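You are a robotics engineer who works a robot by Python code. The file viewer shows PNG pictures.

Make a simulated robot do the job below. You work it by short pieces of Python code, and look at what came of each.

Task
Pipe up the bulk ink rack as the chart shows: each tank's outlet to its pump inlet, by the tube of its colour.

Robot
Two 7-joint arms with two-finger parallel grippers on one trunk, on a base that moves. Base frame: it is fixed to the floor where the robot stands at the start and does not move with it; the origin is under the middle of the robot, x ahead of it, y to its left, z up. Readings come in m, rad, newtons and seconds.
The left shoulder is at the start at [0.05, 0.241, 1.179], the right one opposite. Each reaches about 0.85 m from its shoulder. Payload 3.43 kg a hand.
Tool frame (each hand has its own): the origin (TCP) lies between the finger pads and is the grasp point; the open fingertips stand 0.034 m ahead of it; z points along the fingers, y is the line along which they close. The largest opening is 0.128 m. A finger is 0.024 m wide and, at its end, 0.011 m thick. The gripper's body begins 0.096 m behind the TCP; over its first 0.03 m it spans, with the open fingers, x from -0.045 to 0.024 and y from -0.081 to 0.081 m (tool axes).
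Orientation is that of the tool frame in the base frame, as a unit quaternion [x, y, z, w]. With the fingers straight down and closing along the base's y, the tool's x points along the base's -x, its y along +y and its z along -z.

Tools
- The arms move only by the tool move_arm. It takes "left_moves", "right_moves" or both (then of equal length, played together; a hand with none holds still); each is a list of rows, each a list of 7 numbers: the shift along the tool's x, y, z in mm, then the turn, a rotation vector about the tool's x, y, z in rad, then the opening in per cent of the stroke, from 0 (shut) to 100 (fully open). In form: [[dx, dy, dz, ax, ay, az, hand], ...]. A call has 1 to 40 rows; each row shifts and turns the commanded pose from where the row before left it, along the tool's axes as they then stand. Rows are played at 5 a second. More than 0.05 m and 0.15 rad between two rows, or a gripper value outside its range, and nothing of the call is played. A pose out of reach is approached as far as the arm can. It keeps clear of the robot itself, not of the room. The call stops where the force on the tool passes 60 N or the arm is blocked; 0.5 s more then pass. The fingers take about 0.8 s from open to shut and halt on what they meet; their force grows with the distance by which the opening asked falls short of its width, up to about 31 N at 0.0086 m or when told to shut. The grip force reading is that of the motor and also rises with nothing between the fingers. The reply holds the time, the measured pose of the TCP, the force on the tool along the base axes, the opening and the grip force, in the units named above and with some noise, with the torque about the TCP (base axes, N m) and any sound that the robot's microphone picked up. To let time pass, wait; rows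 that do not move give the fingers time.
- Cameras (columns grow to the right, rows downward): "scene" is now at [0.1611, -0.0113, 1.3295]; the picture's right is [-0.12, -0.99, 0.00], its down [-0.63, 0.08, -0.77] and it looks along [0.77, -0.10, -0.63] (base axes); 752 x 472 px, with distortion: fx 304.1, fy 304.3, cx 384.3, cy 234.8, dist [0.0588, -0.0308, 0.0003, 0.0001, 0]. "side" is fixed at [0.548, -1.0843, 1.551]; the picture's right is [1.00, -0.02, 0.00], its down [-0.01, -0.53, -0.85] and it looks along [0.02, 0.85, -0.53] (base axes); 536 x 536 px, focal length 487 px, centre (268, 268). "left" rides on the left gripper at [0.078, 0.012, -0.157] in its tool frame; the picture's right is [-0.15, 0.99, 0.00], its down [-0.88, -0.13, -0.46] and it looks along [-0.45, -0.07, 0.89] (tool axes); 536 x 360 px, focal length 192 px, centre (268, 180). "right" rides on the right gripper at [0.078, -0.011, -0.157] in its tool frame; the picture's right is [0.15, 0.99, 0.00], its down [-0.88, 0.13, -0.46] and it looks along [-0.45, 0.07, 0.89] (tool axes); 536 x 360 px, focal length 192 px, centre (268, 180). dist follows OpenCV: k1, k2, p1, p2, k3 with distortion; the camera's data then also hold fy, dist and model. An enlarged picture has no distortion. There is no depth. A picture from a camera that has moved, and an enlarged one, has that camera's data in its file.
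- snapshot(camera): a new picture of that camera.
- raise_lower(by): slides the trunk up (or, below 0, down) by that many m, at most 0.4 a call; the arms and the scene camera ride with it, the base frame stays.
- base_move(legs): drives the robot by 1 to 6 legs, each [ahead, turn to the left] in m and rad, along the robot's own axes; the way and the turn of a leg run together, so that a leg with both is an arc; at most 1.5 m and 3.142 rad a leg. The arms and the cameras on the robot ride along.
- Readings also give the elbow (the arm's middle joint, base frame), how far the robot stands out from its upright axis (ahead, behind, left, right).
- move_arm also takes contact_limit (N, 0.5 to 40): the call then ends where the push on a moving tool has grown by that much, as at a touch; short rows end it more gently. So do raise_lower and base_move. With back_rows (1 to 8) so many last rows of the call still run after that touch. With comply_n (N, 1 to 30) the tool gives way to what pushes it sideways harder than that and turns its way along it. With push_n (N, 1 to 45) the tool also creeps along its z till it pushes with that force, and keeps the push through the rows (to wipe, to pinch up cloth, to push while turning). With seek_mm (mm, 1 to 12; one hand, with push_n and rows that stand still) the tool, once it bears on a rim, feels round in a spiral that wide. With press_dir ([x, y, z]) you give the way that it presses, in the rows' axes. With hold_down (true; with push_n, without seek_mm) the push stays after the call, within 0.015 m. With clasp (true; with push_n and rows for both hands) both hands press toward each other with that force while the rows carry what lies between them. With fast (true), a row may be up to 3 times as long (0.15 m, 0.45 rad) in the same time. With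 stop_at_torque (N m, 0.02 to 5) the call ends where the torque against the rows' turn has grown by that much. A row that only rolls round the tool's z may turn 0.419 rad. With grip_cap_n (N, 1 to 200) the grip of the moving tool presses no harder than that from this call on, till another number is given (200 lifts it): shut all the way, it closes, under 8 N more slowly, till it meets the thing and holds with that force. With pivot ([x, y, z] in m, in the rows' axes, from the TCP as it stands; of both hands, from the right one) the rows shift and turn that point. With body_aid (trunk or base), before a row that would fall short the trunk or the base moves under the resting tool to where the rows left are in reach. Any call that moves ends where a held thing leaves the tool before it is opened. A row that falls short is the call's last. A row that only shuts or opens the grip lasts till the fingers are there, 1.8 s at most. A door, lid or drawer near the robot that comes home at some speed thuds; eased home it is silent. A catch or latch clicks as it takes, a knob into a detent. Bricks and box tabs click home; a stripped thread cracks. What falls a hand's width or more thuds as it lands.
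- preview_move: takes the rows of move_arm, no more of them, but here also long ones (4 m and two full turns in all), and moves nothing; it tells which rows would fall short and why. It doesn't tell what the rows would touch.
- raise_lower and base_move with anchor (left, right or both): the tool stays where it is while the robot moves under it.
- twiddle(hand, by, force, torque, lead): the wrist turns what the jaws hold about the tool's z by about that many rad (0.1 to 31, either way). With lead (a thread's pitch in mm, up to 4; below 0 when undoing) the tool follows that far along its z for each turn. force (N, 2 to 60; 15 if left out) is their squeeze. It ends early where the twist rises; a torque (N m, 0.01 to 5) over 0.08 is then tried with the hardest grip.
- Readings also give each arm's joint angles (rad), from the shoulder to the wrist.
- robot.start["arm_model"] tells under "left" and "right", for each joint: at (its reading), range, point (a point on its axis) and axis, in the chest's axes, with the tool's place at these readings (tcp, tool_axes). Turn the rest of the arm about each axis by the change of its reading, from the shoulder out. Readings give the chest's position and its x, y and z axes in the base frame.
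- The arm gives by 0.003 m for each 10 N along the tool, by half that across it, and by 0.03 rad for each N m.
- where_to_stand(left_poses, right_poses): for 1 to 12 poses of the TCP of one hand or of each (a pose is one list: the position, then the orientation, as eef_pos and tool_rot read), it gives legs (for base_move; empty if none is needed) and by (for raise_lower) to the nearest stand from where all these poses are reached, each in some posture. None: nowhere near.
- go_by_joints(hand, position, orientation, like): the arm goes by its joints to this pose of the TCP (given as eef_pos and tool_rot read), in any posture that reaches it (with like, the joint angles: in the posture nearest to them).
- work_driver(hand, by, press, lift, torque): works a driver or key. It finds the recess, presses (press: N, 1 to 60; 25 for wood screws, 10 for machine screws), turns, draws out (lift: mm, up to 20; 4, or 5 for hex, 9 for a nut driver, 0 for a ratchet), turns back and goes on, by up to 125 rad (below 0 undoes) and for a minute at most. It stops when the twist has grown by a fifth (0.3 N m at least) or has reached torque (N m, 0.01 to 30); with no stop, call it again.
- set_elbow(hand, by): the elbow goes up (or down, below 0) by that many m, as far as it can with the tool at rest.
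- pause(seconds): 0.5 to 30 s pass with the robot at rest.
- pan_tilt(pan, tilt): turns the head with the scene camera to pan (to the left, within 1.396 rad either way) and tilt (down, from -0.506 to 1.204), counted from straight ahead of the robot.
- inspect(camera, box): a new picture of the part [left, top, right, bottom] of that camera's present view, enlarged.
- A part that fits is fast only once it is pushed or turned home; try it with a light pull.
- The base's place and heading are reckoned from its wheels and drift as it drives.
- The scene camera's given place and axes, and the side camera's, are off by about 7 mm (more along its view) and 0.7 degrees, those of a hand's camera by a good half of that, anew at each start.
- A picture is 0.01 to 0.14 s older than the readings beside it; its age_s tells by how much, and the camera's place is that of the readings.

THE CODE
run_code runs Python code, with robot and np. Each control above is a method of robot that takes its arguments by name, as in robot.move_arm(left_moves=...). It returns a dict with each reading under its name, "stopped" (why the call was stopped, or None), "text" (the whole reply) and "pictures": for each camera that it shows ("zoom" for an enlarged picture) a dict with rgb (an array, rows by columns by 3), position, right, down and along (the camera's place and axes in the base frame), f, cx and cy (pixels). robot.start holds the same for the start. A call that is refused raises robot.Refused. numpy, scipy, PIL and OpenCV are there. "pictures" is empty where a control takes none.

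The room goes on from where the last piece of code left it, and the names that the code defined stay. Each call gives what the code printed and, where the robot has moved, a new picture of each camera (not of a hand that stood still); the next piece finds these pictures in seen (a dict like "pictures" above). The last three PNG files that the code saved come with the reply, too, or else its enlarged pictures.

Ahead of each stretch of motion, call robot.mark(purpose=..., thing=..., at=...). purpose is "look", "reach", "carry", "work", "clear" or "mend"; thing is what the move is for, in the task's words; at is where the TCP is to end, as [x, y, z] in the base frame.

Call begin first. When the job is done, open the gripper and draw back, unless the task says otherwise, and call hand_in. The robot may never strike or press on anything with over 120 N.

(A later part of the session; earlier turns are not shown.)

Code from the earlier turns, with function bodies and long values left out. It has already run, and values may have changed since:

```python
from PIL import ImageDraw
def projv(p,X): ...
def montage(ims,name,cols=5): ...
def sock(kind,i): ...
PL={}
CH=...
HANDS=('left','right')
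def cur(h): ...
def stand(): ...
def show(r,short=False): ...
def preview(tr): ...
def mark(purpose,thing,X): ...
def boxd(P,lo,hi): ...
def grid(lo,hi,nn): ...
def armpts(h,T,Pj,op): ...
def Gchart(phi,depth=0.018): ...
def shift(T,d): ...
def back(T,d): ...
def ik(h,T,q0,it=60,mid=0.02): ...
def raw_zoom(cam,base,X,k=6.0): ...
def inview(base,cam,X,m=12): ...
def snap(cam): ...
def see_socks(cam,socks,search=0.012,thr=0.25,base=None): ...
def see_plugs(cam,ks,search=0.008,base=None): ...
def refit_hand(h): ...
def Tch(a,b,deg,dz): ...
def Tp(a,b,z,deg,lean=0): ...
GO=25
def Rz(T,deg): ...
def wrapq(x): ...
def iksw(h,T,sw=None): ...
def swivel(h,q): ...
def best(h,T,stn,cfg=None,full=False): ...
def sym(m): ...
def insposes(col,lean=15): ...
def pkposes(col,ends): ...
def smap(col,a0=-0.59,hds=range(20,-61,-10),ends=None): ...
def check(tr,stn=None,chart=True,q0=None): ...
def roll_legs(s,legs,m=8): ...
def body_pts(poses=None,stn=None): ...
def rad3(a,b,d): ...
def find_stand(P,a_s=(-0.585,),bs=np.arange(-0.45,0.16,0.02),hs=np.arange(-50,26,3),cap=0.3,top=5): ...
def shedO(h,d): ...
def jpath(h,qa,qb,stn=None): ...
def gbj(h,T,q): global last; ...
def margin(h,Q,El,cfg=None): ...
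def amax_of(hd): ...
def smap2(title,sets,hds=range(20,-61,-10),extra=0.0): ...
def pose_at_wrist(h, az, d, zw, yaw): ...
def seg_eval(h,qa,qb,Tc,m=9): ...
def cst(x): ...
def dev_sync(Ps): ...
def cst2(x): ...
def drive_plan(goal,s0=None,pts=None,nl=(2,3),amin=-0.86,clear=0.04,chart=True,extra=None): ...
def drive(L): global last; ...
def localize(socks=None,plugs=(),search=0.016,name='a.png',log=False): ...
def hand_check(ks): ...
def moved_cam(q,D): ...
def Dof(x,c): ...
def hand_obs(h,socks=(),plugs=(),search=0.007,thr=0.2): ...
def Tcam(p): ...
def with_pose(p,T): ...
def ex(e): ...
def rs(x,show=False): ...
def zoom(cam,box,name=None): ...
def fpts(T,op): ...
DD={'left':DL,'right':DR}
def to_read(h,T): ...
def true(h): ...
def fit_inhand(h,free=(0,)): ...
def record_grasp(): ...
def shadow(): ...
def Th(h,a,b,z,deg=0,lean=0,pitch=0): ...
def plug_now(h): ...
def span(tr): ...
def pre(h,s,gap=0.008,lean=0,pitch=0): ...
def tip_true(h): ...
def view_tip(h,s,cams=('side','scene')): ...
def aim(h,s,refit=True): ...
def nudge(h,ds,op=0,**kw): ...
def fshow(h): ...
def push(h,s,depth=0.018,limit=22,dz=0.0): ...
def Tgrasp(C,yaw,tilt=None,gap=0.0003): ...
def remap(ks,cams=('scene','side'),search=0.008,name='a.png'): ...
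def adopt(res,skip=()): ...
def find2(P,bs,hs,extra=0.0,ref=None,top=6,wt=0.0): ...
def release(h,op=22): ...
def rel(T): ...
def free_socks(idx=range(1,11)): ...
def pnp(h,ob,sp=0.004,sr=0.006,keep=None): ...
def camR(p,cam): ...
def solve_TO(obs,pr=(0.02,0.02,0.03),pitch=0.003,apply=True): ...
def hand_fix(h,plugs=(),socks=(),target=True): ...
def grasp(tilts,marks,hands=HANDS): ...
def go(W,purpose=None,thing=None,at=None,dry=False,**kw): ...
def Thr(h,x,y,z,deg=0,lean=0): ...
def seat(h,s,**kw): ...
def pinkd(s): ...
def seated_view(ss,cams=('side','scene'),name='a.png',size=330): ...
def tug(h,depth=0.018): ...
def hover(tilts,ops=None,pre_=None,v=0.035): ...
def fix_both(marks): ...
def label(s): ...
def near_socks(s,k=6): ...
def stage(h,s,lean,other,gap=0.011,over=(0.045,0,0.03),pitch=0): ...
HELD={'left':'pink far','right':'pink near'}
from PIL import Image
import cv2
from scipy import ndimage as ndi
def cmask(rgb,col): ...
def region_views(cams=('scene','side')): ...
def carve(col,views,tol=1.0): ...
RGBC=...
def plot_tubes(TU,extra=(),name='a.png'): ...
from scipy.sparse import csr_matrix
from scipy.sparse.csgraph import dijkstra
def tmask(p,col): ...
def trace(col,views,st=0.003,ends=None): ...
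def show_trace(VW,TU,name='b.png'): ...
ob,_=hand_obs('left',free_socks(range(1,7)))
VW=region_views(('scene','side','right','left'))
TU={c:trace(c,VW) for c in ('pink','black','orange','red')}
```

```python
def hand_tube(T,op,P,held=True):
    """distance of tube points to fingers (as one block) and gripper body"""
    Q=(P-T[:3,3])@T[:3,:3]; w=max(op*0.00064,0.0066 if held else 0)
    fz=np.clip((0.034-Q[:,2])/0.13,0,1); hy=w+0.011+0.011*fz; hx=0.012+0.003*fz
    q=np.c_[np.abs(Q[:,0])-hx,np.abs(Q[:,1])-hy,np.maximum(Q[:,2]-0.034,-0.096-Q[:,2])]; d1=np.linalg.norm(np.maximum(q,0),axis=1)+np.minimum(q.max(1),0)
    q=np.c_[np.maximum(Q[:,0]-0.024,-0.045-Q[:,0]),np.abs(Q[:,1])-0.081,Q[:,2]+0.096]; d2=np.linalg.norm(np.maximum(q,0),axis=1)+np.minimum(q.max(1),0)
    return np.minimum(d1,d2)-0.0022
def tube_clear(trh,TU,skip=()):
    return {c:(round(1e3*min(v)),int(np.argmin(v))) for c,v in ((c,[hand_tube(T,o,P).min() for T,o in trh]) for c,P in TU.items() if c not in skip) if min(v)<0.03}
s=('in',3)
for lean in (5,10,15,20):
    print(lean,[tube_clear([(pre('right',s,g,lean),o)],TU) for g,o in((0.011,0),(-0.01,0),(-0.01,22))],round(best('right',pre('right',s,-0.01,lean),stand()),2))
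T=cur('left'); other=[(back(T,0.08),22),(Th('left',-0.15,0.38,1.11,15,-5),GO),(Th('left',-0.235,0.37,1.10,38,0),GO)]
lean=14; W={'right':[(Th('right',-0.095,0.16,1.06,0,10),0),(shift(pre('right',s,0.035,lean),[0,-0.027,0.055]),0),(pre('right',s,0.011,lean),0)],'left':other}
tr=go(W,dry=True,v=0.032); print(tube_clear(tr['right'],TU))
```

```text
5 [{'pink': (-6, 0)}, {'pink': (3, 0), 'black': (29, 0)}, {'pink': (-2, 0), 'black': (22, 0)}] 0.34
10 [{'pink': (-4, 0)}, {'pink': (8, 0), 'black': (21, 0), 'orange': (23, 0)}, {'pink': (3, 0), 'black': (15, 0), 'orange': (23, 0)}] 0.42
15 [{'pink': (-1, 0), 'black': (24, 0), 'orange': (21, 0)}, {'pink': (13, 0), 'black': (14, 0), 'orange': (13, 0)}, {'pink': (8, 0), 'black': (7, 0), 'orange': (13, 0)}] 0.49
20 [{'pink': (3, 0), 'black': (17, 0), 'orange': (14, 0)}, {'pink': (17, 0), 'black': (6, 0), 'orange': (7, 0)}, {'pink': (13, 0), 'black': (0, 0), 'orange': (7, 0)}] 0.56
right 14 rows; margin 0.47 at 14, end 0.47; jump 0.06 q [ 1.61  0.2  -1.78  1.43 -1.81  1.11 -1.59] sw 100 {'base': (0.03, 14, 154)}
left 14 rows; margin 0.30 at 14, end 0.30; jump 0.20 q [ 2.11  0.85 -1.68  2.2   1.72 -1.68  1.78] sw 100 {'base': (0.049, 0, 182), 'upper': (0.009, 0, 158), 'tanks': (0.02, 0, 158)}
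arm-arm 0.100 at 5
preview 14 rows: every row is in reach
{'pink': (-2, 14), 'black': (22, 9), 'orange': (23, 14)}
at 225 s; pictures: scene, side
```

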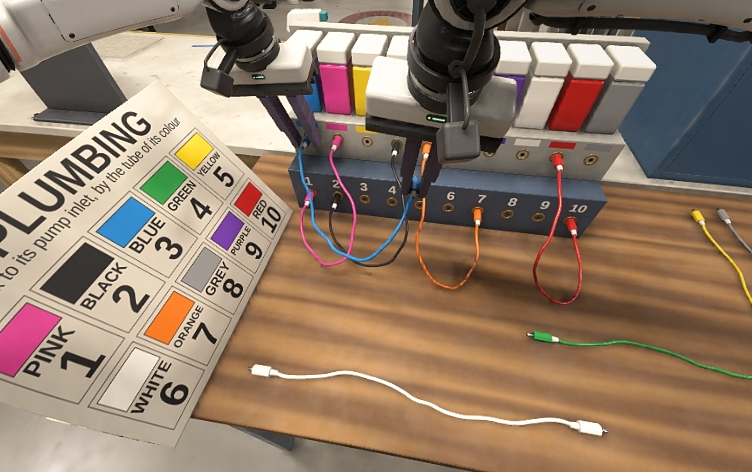

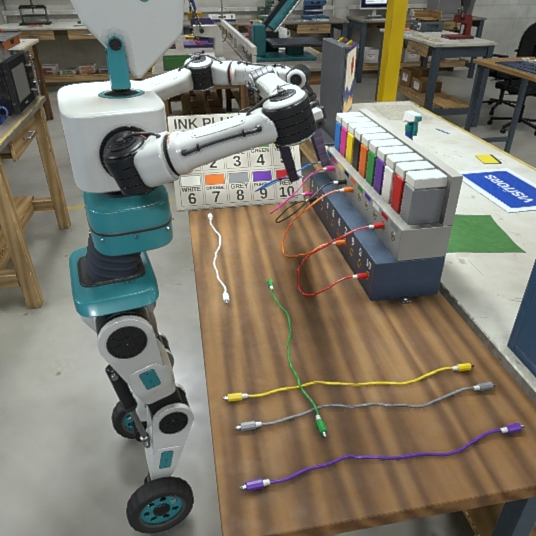

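```python
lean=15; W={'right':[(Th('right',-0.095,0.16,1.06,0,10),0),(shift(pre('right',s,0.033,lean),[0,-0.027,0.055]),0),(pre('right',s,0.010,lean),0)],'left':other}
go(W,'carry','blue tube plug to inlet 3',v=0.032)
aim('right',s,False)
```

```text
right 14 rows; margin 0.49 at 14, end 0.49; jump 0.06 q [ 1.61  0.22 -1.78  1.44 -1.81  1.09 -1.59] sw 100 {'base': (0.029, 14, 154)}
left 14 rows; margin 0.30 at 14, end 0.30; jump 0.20 q [ 2.11  0.85 -1.68  2.2   1.72 -1.68  1.78] sw 100 {'base': (0.049, 0, 182), 'upper': (0.009, 0, 158), 'tanks': (0.02, 0, 158)}
arm-arm 0.101 at 5
preview 14 rows: every row is in reach
t 228.2 stopped: None stand [-0.5919  0.0855 11.3499] chest z 1.2275
  left [-0.2466  0.3641  1.1291] F [-0.2521  0.8582 -0.1   ] M [ 0.0045 -0.0313 -0.02  ] open 0.0318 grip 0.1 q [ 2.21  0.83 -1.81  2.2   1.75 -1.6   1.77] elbow [-0.455  0.58   1.36 ]
  right [-0.0462  0.217   0.9552] F [ 0.5651 -0.8128 -0.6   ] M [0.0116 0.0081 0.    ] open 0.0126 grip 31.1 q [ 1.57  0.22 -1.74  1.43 -1.84  1.11 -1.6 ] elbow [-0.187 -0.133  1.223]
right true minus read: mm [-0.8 -1.3  0.6] +- [1.  0.4 1. ] mrad [-2. -0.  1.] used ['in4', 'in5', 'in6'] max res 0.4 dropped []
right tip minus socket mm [-10.8  -0.7  -1.5] axis [ 1.     0.001 -0.005]
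at 228 s; pictures: scene, right, left, side, a.png
```

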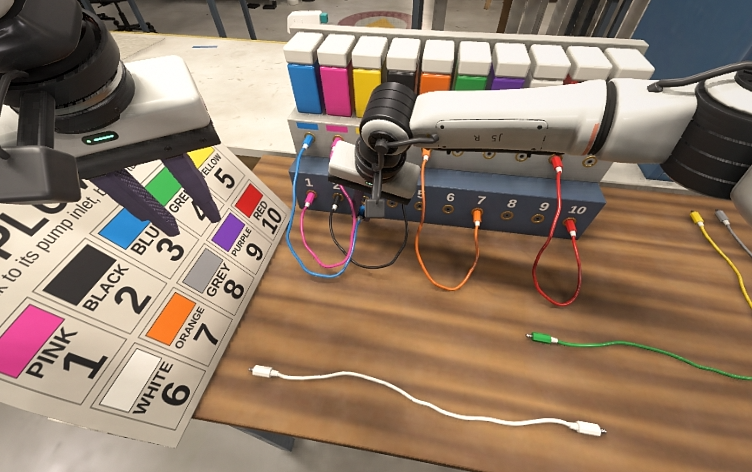

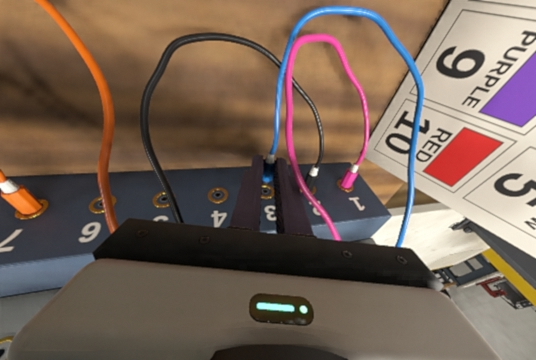

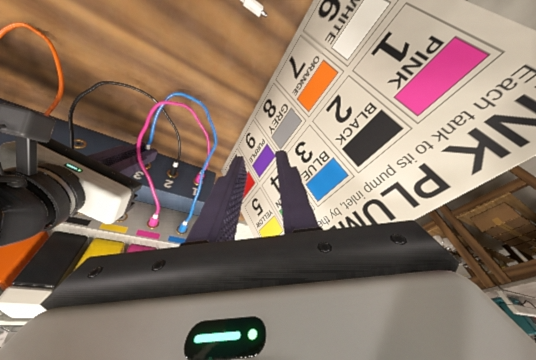

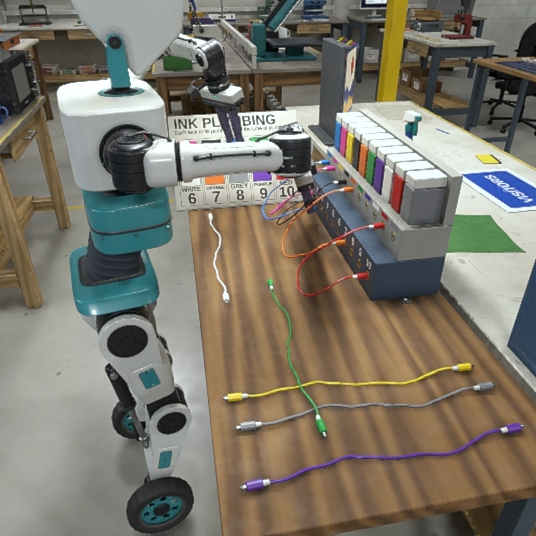

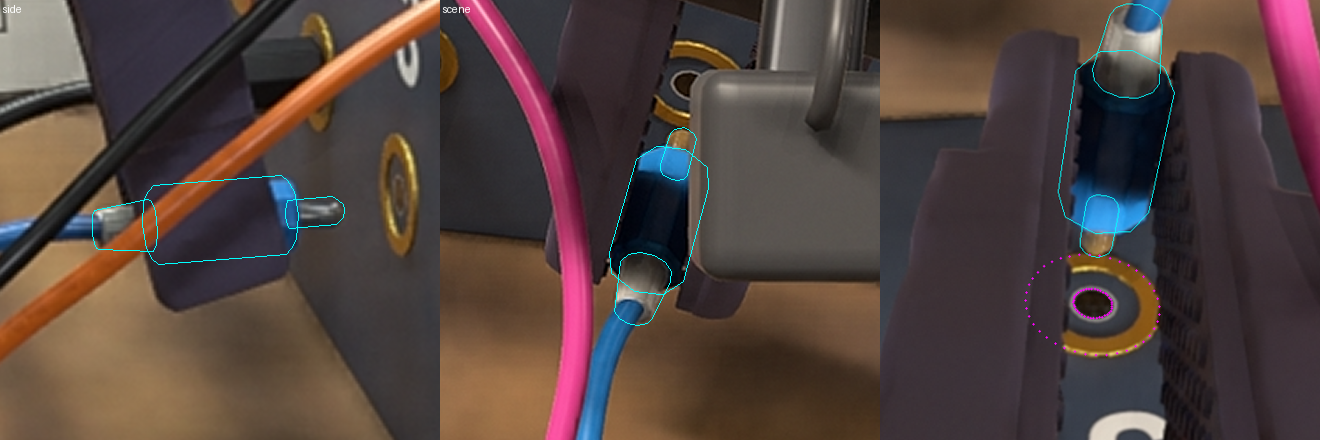

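```python
seat('right',('in',3),depth=0.0185)
GL=Tgrasp(*PL['white L'],tilt=np.radians(18)); GRr=Tgrasp(*PL['white R'],tilt=np.radians(18))
s0=stand()
for d in (0.13,0.16,0.19):
  for dh in (0.1,0,-0.1):
    st=roll_legs(s0,np.array([[-d,dh]]),1)[-1]
    print(d,dh,st.round(3),[float(round(best(h,shift(T,[0,0,dz]),st),2)) for h,T in (('left',GL),('right',GRr)) for dz in (0,0.08)])
R=find2(insposes('white',8),np.arange(-0.06,0.1,0.02),[-20,-15,-10,-5,0,5,10],top=25)
```

```text
t 230.4 None F [-15.4  -4.5   3.5] tip [ 9.4 -1.4  0.6] heard: snap
t 231.1 None F [ 1.  -1.1 -0.5] tip [ 9.4 -0.2  1.5] heard: None
0.13 0.1 [-0.718  0.054  0.298] [0.34, 0.38, 0.27, 0.22]
0.13 0 [-0.719  0.06   0.198] [0.27, 0.31, 0.35, 0.31]
0.13 -0.1 [-0.72   0.066  0.098] [0.21, 0.25, 0.44, 0.4]
0.16 0.1 [-0.747  0.046  0.298] [0.42, 0.45, 0.38, 0.33]
0.16 0 [-0.749  0.054  0.198] [0.35, 0.38, 0.46, 0.42]
0.16 -0.1 [-0.75   0.062  0.098] [0.28, 0.32, 0.49, 0.45]
0.19 0.1 [-0.776  0.039  0.298] [0.5, 0.5, 0.47, 0.43]
0.19 0 [-0.778  0.048  0.198] [0.43, 0.46, 0.48, 0.43]
0.19 -0.1 [-0.78   0.057  0.098] [0.35, 0.39, 0.51, 0.47]
[(0.67, -0.57, 0.02, 0), (0.66, -0.57, -0.04, 5), (0.65, -0.57, -0.02, 5), (0.64, -0.57, 0.0, 0), (0.62, -0.57, 0.06, -5), (0.61, -0.57, 0.08, -5), (0.61, -0.57, 0.04, 0), (0.61, -0.57, -0.06, 5), (0.6, -0.57, 0.04, -5), (0.6, -0.583, -0.06, 10), (0.59, -0.57, 0.0, 5), (0.58, -0.57, -0.02, 0), (0.55, -0.57, 0.06, 0), (0.55, -0.57, 0.02, -5), (0.55, -0.583, -0.04, 10), (0.54, -0.57, 0.02, 5), (0.52, -0.57, -0.04, 0), (0.49, -0.57, 0.08, 0), (0.49, -0.57, 0.0, -5), (0.49, -0.583, 0.08, -10), (0.49, -0.583, -0.02, 10), (0.48, -0.57, 0.04, 5), (0.47, -0.57, -0.06, 0), (0.47, -0.583, 0.06, -10), (0.44, -0.57, -0.02, -5)]
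at 232 s; pictures: scene, right, side
```

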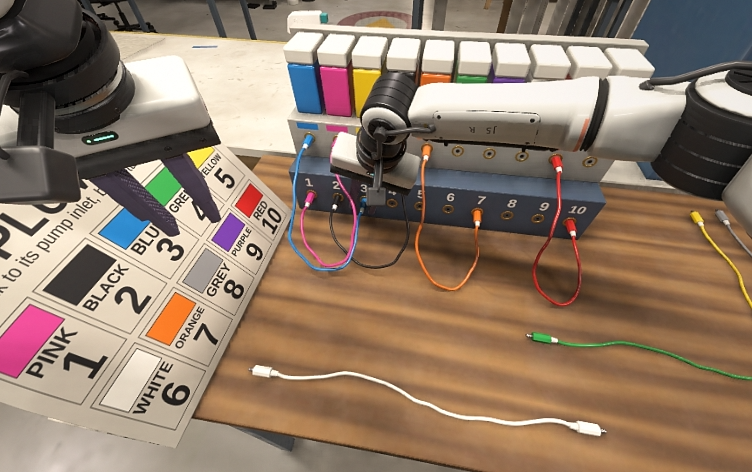

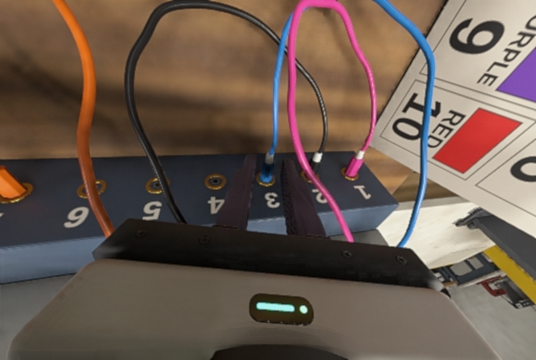

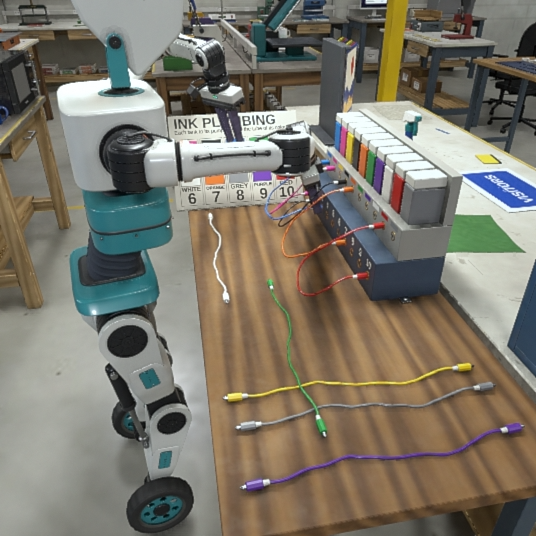

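```python
T=cur('right')
W={'right':[(back(T,0.06),22),(back(T,0.13),22),(Thr('right',0.46,-0.05,1.09,-25,6),GO),(Thr('right',0.43,-0.15,1.08,-55,0),GO)]}
tr=go(W,dry=True); print(tube_clear(tr['right'],TU))
go(W,'clear','blue tube plug')
mark('reach','white tube',GL[:3,3])
drive([[-0.16,0.0]])
ob=localize(free_socks(range(1,11)),['white R','green L','white L'],name=None)
res=remap(['white L','white R','green L'])
```

```text
right 13 rows; margin 0.29 at 9, end 0.33; jump 0.15 q [ 2.08  0.48 -1.79  1.91 -1.37  1.67 -0.82] sw 110 {'base': (0.007, 0, 158)}
preview 13 rows: every row is in reach
{'pink': (7, 0), 'black': (9, 0), 'orange': (14, 0)}
right 13 rows; margin 0.29 at 9, end 0.33; jump 0.15 q [ 2.08  0.48 -1.79  1.91 -1.37  1.67 -0.82] sw 110 {'base': (0.007, 0, 158)}
preview 13 rows: every row is in reach
t 235.0 stopped: None stand [-0.5919  0.0855 11.3499] chest z 1.2287
  left [-0.2475  0.362   1.1301] F [-0.5275 -0.1084  0.2   ] M [ 0.0179 -0.0134 -0.02  ] open 0.0318 grip 0.0 q [ 2.21  0.83 -1.81  2.2   1.74 -1.6   1.77] elbow [-0.458  0.577  1.356]
  right [-0.1533  0.0317  1.1104] F [-0.5374  0.4014  0.    ] M [0.0053 0.0295 0.03  ] open 0.0316 grip 0.1 q [ 2.    0.49 -1.7   1.93 -1.41  1.74 -0.79] elbow [-0.213 -0.219  1.343]
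t 236.7 stopped: None stand [-0.7475  0.0514 10.8915] chest z 1.2287
  left [-0.4046  0.3311  1.1311] F [-0.4744  0.1869 -0.1   ] M [ 0.0018  0.0098 -0.02  ] open 0.0318 grip 0.1 
  right [-0.3098 -0.0011  1.1098] F [-0.5905  0.1062  0.4   ] M [-0.0376  0.0169  0.01  ] open 0.0316 grip 0.2 
rack shift mm [-0.1 -1.4] deg -0.10 pitch -0.0005 n 7 max res 0.4 dropped []
stand [-0.7475  0.0514 10.9962]
white L [('scene', [0.2, 0.1], np.float64(0.1)), ('side', [-0.3, 0.0], np.float64(-0.1))]
white R [('scene', [0.0, -0.5], np.float64(0.1)), ('side', [-0.2, 0.6], np.float64(-0.2))]
green L [('scene', [-0.5, 0.3], np.float64(1.0)), ('side', [0.3, -0.3], np.float64(-1.0))]
at 237 s; pictures: scene, right, left, side, a.png
```

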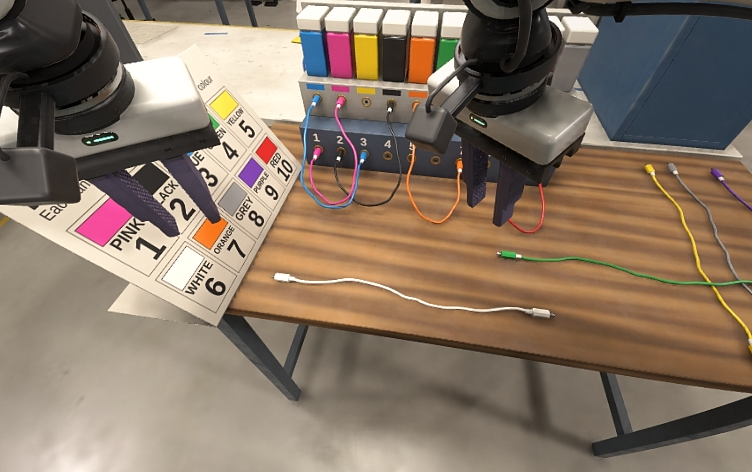

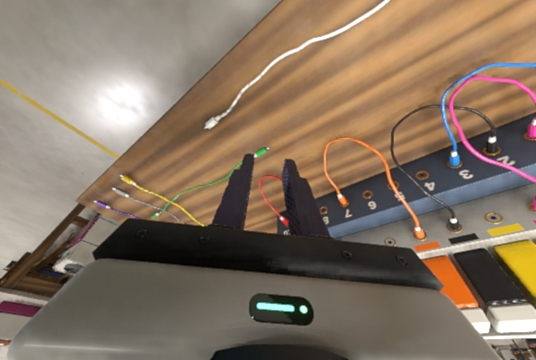

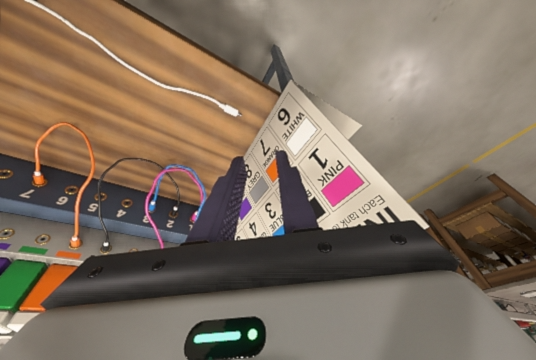

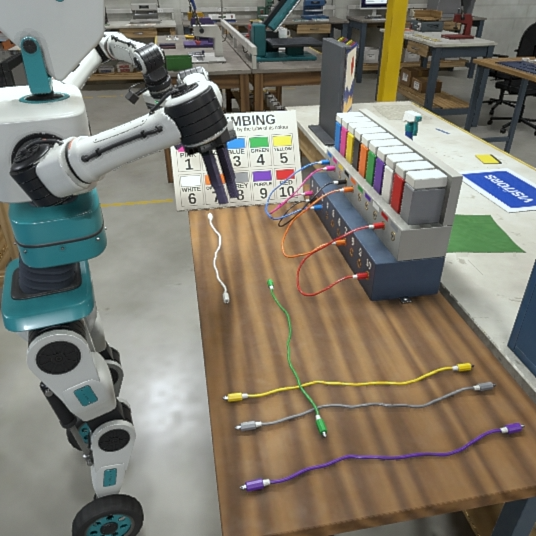

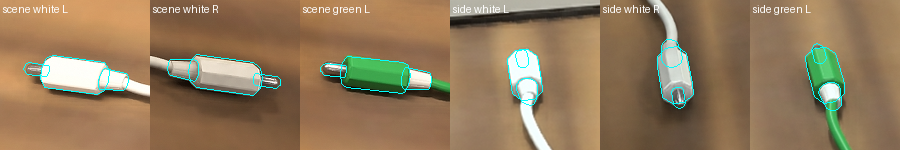

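```python
adopt(res)
HELD.update(left='white L',right='white R'); TI={'left':18,'right':18}
MK={'left':([],[]),'right':(['green L'],[])}
hover(TI)
fix_both(MK)
```

```text
left 12 rows; margin 0.29 at 0, end 0.33; jump 0.12 q [ 1.67  0.44 -1.9   1.74  1.47 -1.55  2.67] sw 105 {}
right 12 rows; margin 0.32 at 4, end 0.45; jump 0.09 q [ 1.83  0.74 -2.09  2.05 -1.59  1.49 -0.1 ] sw 110 {}
arm-arm 0.090 at 6
preview 12 rows: every row is in reach
t 239.4 stopped: None stand [-0.748   0.0513 10.9962] chest z 1.2297
  left [-0.3336  0.2958  0.9398] F [ 0.453   0.8335 -0.5   ] M [ 0.0046 -0.0313 -0.01  ] open 0.0318 grip 0.0 q [ 1.8   0.38 -2.07  1.73  1.57 -1.42  2.67] elbow [-0.479  0.45   1.286]
  right [-0.3343 -0.1198  0.9404] F [-0.2603  0.2495  0.5   ] M [-0.0063  0.0214 -0.04  ] open 0.0316 grip 0.1 q [ 1.73  0.77 -1.98  2.05 -1.64  1.57 -0.1 ] elbow [-0.383 -0.326  1.259]
left true minus read: mm [ 2.5 -0.7 -0.3] +- [0.6 2.5 3.2] mrad [-0. -0. -0.] used ['white L'] max res 0.0 dropped []
   white L seen minus map mm [-0. -0.  0.] deg 0.0
right true minus read: mm [ 2.2 -0.  -1. ] +- [0.5 0.7 0.8] mrad [ 0. -1. -1.] used ['green L', 'white R'] max res 0.2 dropped []
   white R seen minus map mm [ 0.  -0.1  0. ] deg 0.1
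at 239 s; pictures: scene, right, left, side, a.png
```

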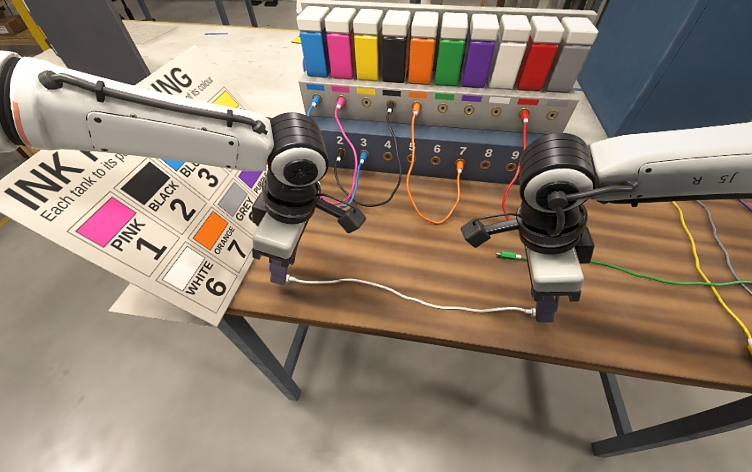

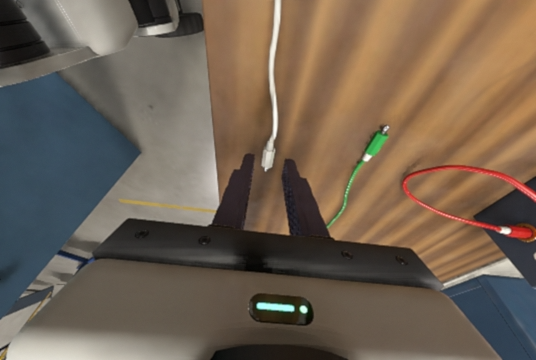

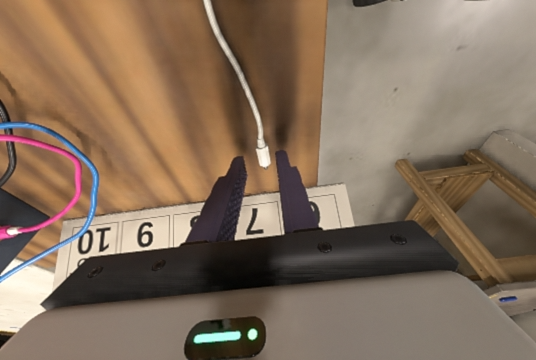

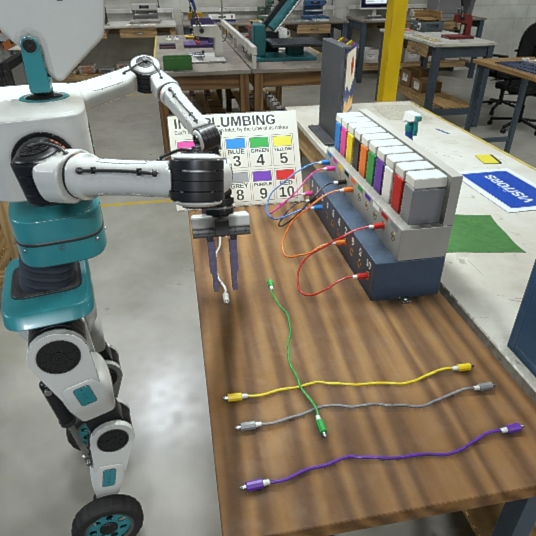

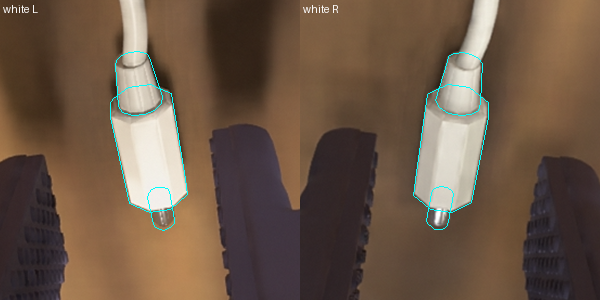

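```python
MK['right']=([],[])
grasp(TI,MK)
```

```text
plug seen minus map [ 1.8 -0.4  0. ]
   left wanted minus true mm [-0.3 -0.7  0. ]
   plug seen minus map [1.1 0.7 0. ]
   right wanted minus true mm [-1.1 -0.4 -0.5]
left in hand: along 0.4 side 0.0 up 0.0 mm, yaw 0.0 pitch 0.0 deg C [-3.6  0.  32.5]
   left opening 0.0128 grip 30.8 F [-0.1, 0.5, 0.5] INH [-3.5  0.  32.2] front margin mm 4.3
right in hand: along 0.2 side 0.0 up 0.0 mm, yaw 0.0 pitch 0.0 deg C [-4.5  0.  31.1]
   right opening 0.0126 grip 31.2 F [0.0, 0.5, 1.6] INH [-4.5  0.  31. ] front margin mm 4.9
at 243 s; pictures: scene, right, left, side, a.png
```

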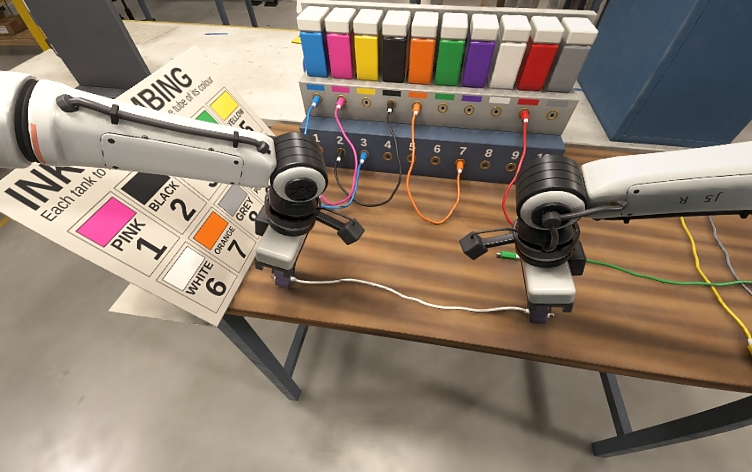

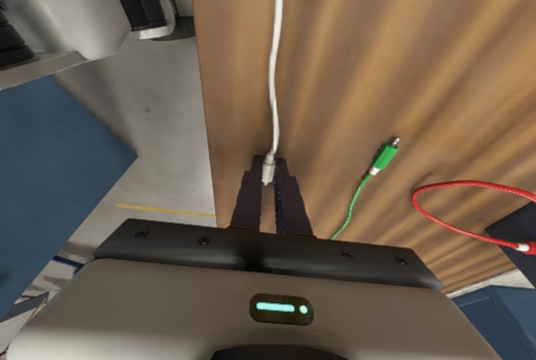

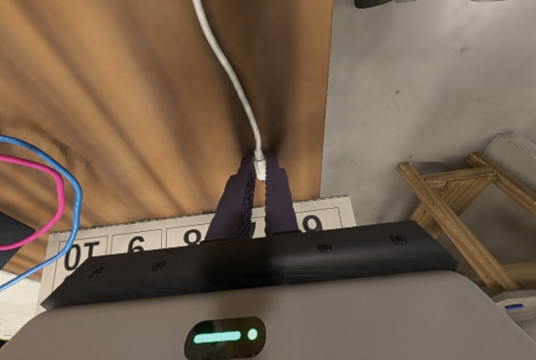

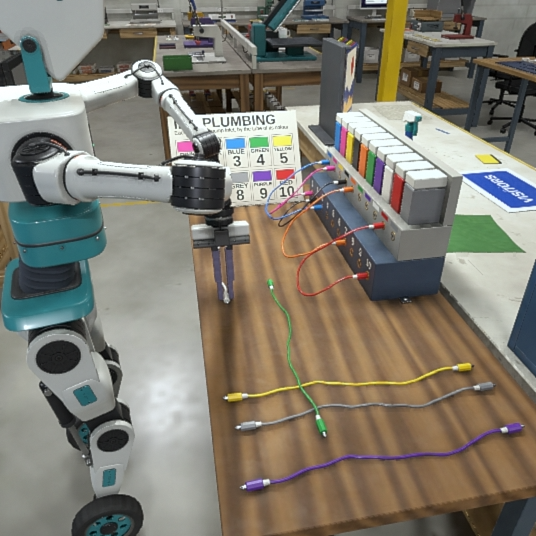

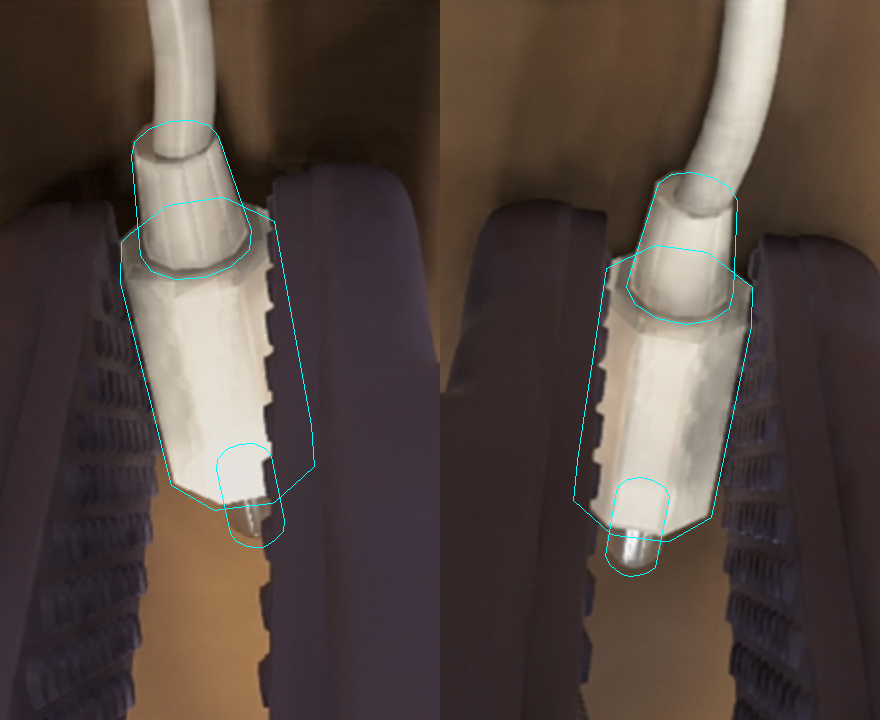

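```python
for k in ('white L','white R'): PL.pop(k)
W={'left':[(shift(cur('left'),[0,-0.008,0.05]),0),(Th('left',-0.33,0.275,1.02,55,-3),0),(Thr('left',0.46,0.10,1.09,7,-4),0)],
   'right':[(shift(cur('right'),[0,0.004,0.05]),0),(Th('right',-0.31,-0.09,1.02,-45,3),0),(Thr('right',0.45,-0.13,1.09,0,8),0)]}
go(W,'carry','white tube')
st=roll_legs(stand(),np.array([[0.172,-0.27]]),1)[-1]; print(st,amax_of(st[2]))
drive([[0.172,-0.27]])
ob=localize(free_socks(range(1,11)),['green L'],name='a.png')
print(plug_now('left').round(3),plug_now('right').round(3))
s=('in',6)
for lean in (-8,-4,0,4,8):
    print(lean,[tube_clear([(pre('left',s,g,lean),o)],TU) for g,o in((0.011,0),(-0.01,0),(-0.01,22))],round(best('left',pre('left',s,-0.01,lean),stand()),2))
```

```text
left 18 rows; margin 0.31 at 0, end 0.52; jump 0.09 q [ 2.21  0.55 -1.91  1.98  1.77 -1.29  1.5 ] sw 115 {}
right 18 rows; margin 0.28 at 10, end 0.41; jump 0.14 q [ 2.13  0.78 -1.83  2.09 -1.41  1.29 -1.83] sw 105 {}
arm-arm 0.073 at 6
boot to boot max 0.400 at 0, end 0.227
preview 18 rows: every row is in reach
t 246.7 stopped: None stand [-0.748   0.0513 10.9962] chest z 1.228
  left [-0.3292  0.2356  1.1198] F [-0.0985  0.0175 -0.1   ] M [-0.0313 -0.0046 -0.01  ] open 0.0128 grip 31.0 q [ 2.07  0.58 -1.75  1.97  1.69 -1.41  1.51] elbow [-0.54   0.496  1.354]
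  right [-0.2947  0.0022  1.1191] F [-0.1444  0.3304 -0.5   ] M [-0.0794 -0.0468 -0.04  ] open 0.0125 grip 30.9 q [ 1.96  0.8  -1.63  2.08 -1.48  1.42 -1.82] elbow [-0.406 -0.34   1.316]
[-0.5768  0.0611 -0.0781] -0.5690840861164075
t 248.6 stopped: None stand [-0.575   0.0597 -4.6456] chest z 1.2283
  left [-0.1206  0.1268  1.1205] F [0.2144 0.0634 0.1   ] M [ 0.0063 -0.0214  0.01  ] open 0.0128 grip 31.6 
  right [-0.1514 -0.1091  1.12  ] F [-0.4856  0.6958  0.1   ] M [ 0.0063 -0.0214  0.02  ] open 0.0125 grip 31.0 
rack shift mm [ 0.3 -1.5] deg -0.23 pitch -0.0002 n 10 max res 0.3 dropped []
stand [-0.5755  0.0589 -4.4158]
[-0.108  0.126  1.091] [-0.137 -0.105  1.092]
-8 [{'orange': (14, 0)}, {'black': (27, 0), 'orange': (14, 0)}, {'black': (27, 0), 'orange': (6, 0)}] 0.66
-4 [{'orange': (19, 0)}, {'orange': (19, 0)}, {'orange': (12, 0)}] 0.6
0 [{'orange': (24, 0)}, {'orange': (25, 0)}, {'orange': (18, 0)}] 0.55
4 [{'orange': (28, 0)}, {}, {'orange': (23, 0)}] 0.49
8 [{}, {}, {'orange': (27, 0)}] 0.44
at 249 s; pictures: scene, right, left, side, a.png
```

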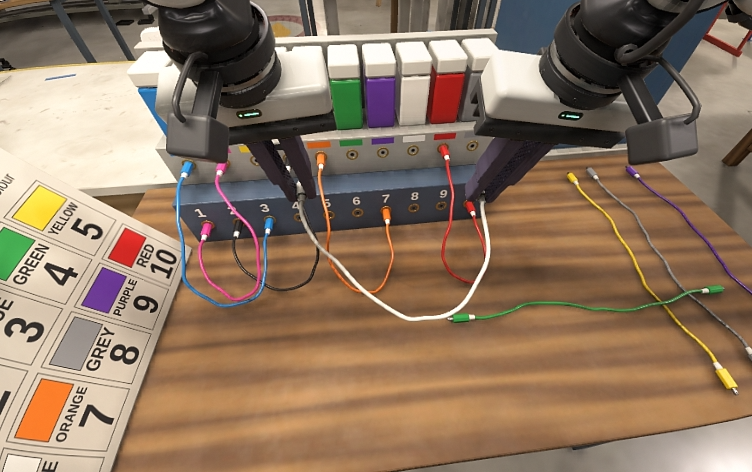

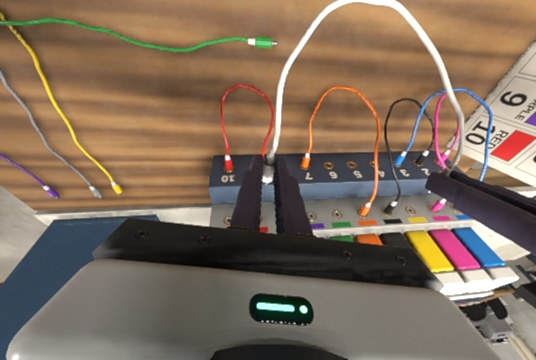

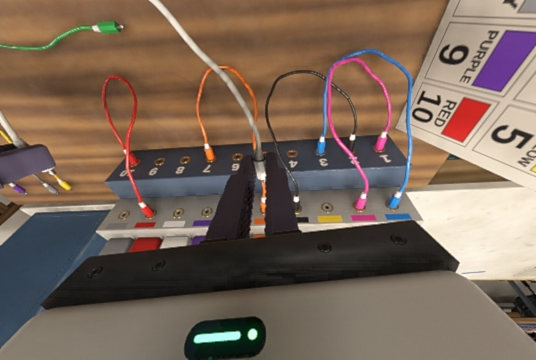

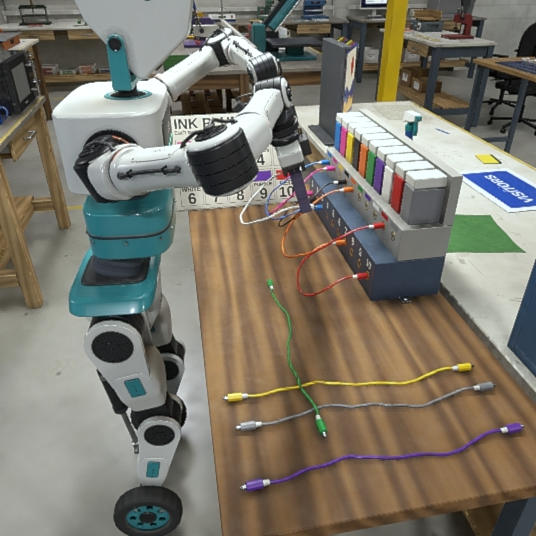

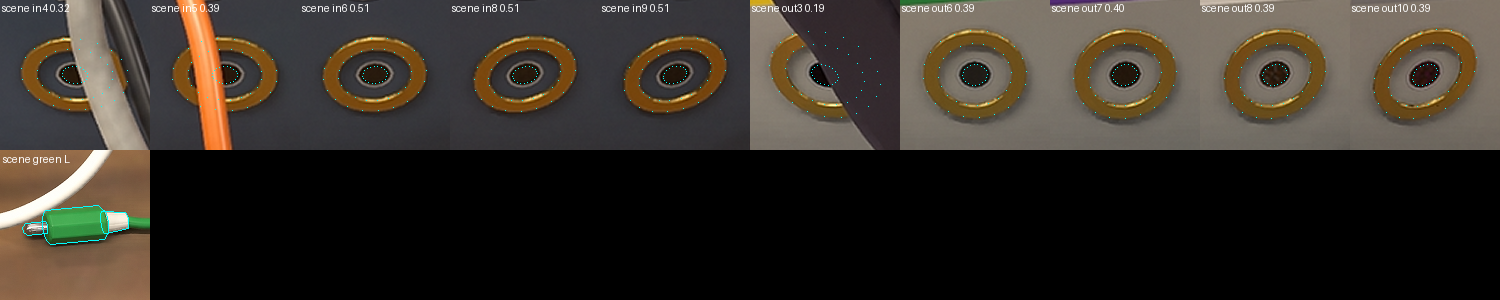

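```python
DD['left']=np.eye(4);DD['right']=np.eye(4)
lean=-3
W={'left':[(Th('left',-0.097,0.078,1.045,1,-3),0),(shift(pre('left',s,0.042,lean),[0,0,0.035]),0),(pre('left',s,0.011,lean),0)],
   'right':[(Th('right',-0.125,-0.135,1.085,-2,10),0),(Th('right',-0.11,-0.15,1.075,0,10),0),(Th('right',-0.10,-0.15,1.07,0,10),0)]}
tr=go(W,dry=True,v=0.032); tc=tube_clear(tr['left'],TU); print(tc); assert min(v[0] for v in tc.values())>3
go(W,'carry','white tube plug to inlet 6',v=0.032); aim('left',s,False)
```

```text
left 9 rows; margin 0.53 at 0, end 0.56; jump 0.07 q [ 1.69  0.29 -1.86  1.6   1.37 -1.21  1.45] sw 105 {'base': (0.03, 9, 154)}
right 9 rows; margin 0.42 at 0, end 0.53; jump 0.08 q [ 1.92  0.92 -1.7   1.97 -1.48  1.32 -2.13] sw 95 {}
arm-arm 0.110 at 4
boot to boot max 0.259 at 9, end 0.259
preview 9 rows: every row is in reach
{'orange': (20, 9)}
left 9 rows; margin 0.53 at 0, end 0.56; jump 0.07 q [ 1.69  0.29 -1.86  1.6   1.37 -1.21  1.45] sw 105 {'base': (0.03, 9, 154)}
right 9 rows; margin 0.42 at 0, end 0.53; jump 0.08 q [ 1.92  0.92 -1.7   1.97 -1.48  1.32 -2.13] sw 95 {}
arm-arm 0.110 at 4
boot to boot max 0.259 at 9, end 0.259
preview 9 rows: every row is in reach
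t 251.6 stopped: None stand [-0.5752  0.059  -4.4158] chest z 1.2304
  left [-0.0486  0.0567  0.9558] F [-0.6768 -0.3899 -0.5   ] M [ 0.    0.   -0.01] open 0.0128 grip 31.2 q [ 1.73  0.28 -1.93  1.61  1.4  -1.15  1.48] elbow [-0.203  0.344  1.27 ]
  right [-0.1134 -0.1554  1.0968] F [-0.4283 -0.1286  0.3   ] M [0.0133 0.018  0.01  ] open 0.0125 grip 30.9 q [ 1.86  0.93 -1.64  1.98 -1.51  1.34 -2.12] elbow [-0.369 -0.432  1.288]
left true minus read: mm [ 1.5 -0.7 -0.3] +- [0.4 0.5 0.4] mrad [-0. -0.  1.] used ['in4', 'in5', 'in8', 'in9'] max res 0.1 dropped []
left tip minus socket mm [-11.   -1.7  -2.4] axis [ 1.     0.    -0.001]
at 252 s; pictures: scene, right, left, side, a.png
```

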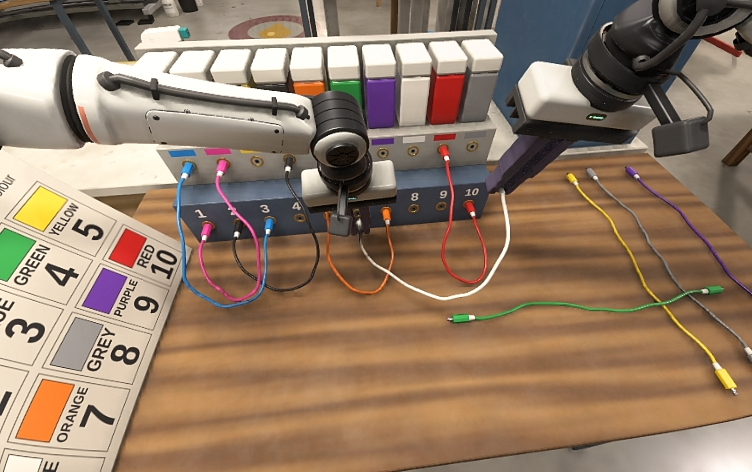

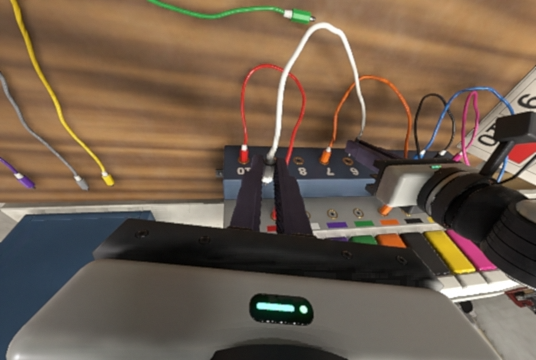

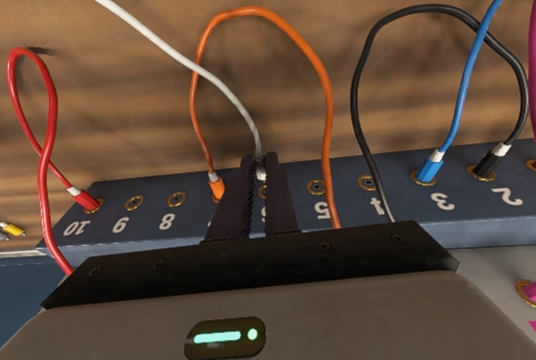

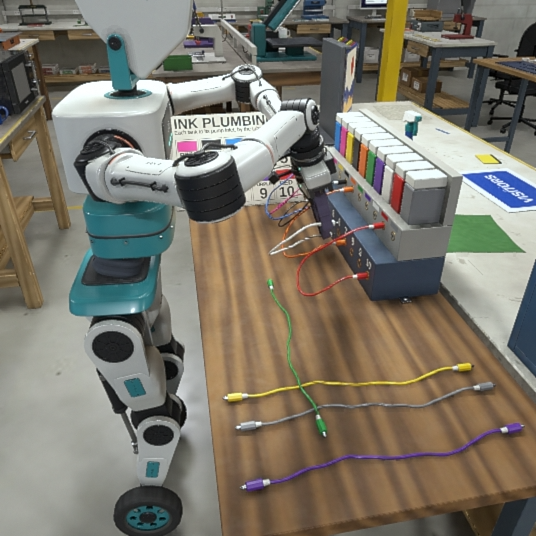

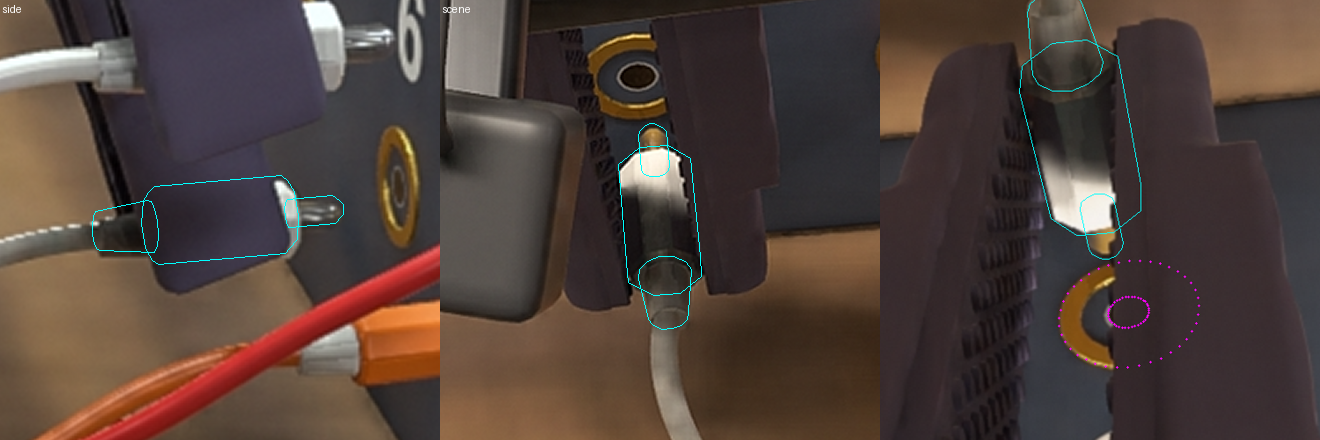

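```python
seat('left',('in',6),depth=0.0185)
T=cur('left')
other=[(back(T,0.14),22),(Thr('left',0.44,0.17,1.08,50,0),GO)]
stage('right',('out',8),8,other,over=(0.055,-0.045,0.033))
```

```text
t 253.8 None F [-12.9   0.6   2.4] tip [10.6  1.3  2.2] heard: snap
t 254.5 None F [ 3.6 -2.4 -1.1] tip [11.4 -0.3  2.7] heard: None
right 13 rows; margin 0.52 at 0, end 0.69; jump 0.11 q [ 1.72  0.44 -1.63  1.44 -1.61  1.29 -2.18] sw 95 {'upper': (0.03, 13, 154), 'tanks': (0.041, 13, 154)}
left 13 rows; margin 0.30 at 13, end 0.30; jump 0.15 q [ 2.02  0.57 -1.74  1.94  1.7  -1.7   2.19] sw 105 {'base': (0.009, 0, 166)}
arm-arm 0.061 at 6
preview 13 rows: every row is in reach
t 258.5 stopped: None stand [-0.5729  0.0621 -4.1293] chest z 1.2303
  left [-0.1322  0.1897  1.1099] F [ 0.8311 -1.0579  0.1   ] M [-0.0051 -0.0296  0.02  ] open 0.0317 grip 0.0 q [ 2.13  0.55 -1.86  1.94  1.76 -1.6   2.19] elbow [-0.261  0.427  1.37 ]
  right [ 0.0016 -0.0593  1.0543] F [ 0.1328  0.1799 -0.5   ] M [ 0.0081 -0.0116  0.    ] open 0.0125 grip 31.0 q [ 1.74  0.44 -1.67  1.44 -1.58  1.27 -2.18] elbow [-0.269 -0.316  1.278]
right true minus read: mm [ 0.9 -0.9 -0.1] +- [0.4 0.3 0.4] mrad [-3.  1.  2.] used ['out3', 'out6', 'out7', 'out10', 'in4', 'in5'] max res 0.2 dropped []
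right tip minus socket mm [-11.2  -0.3  -2.2] axis [ 1.     0.004 -0.004]
at 259 s; pictures: scene, right, left, side, a.png
```

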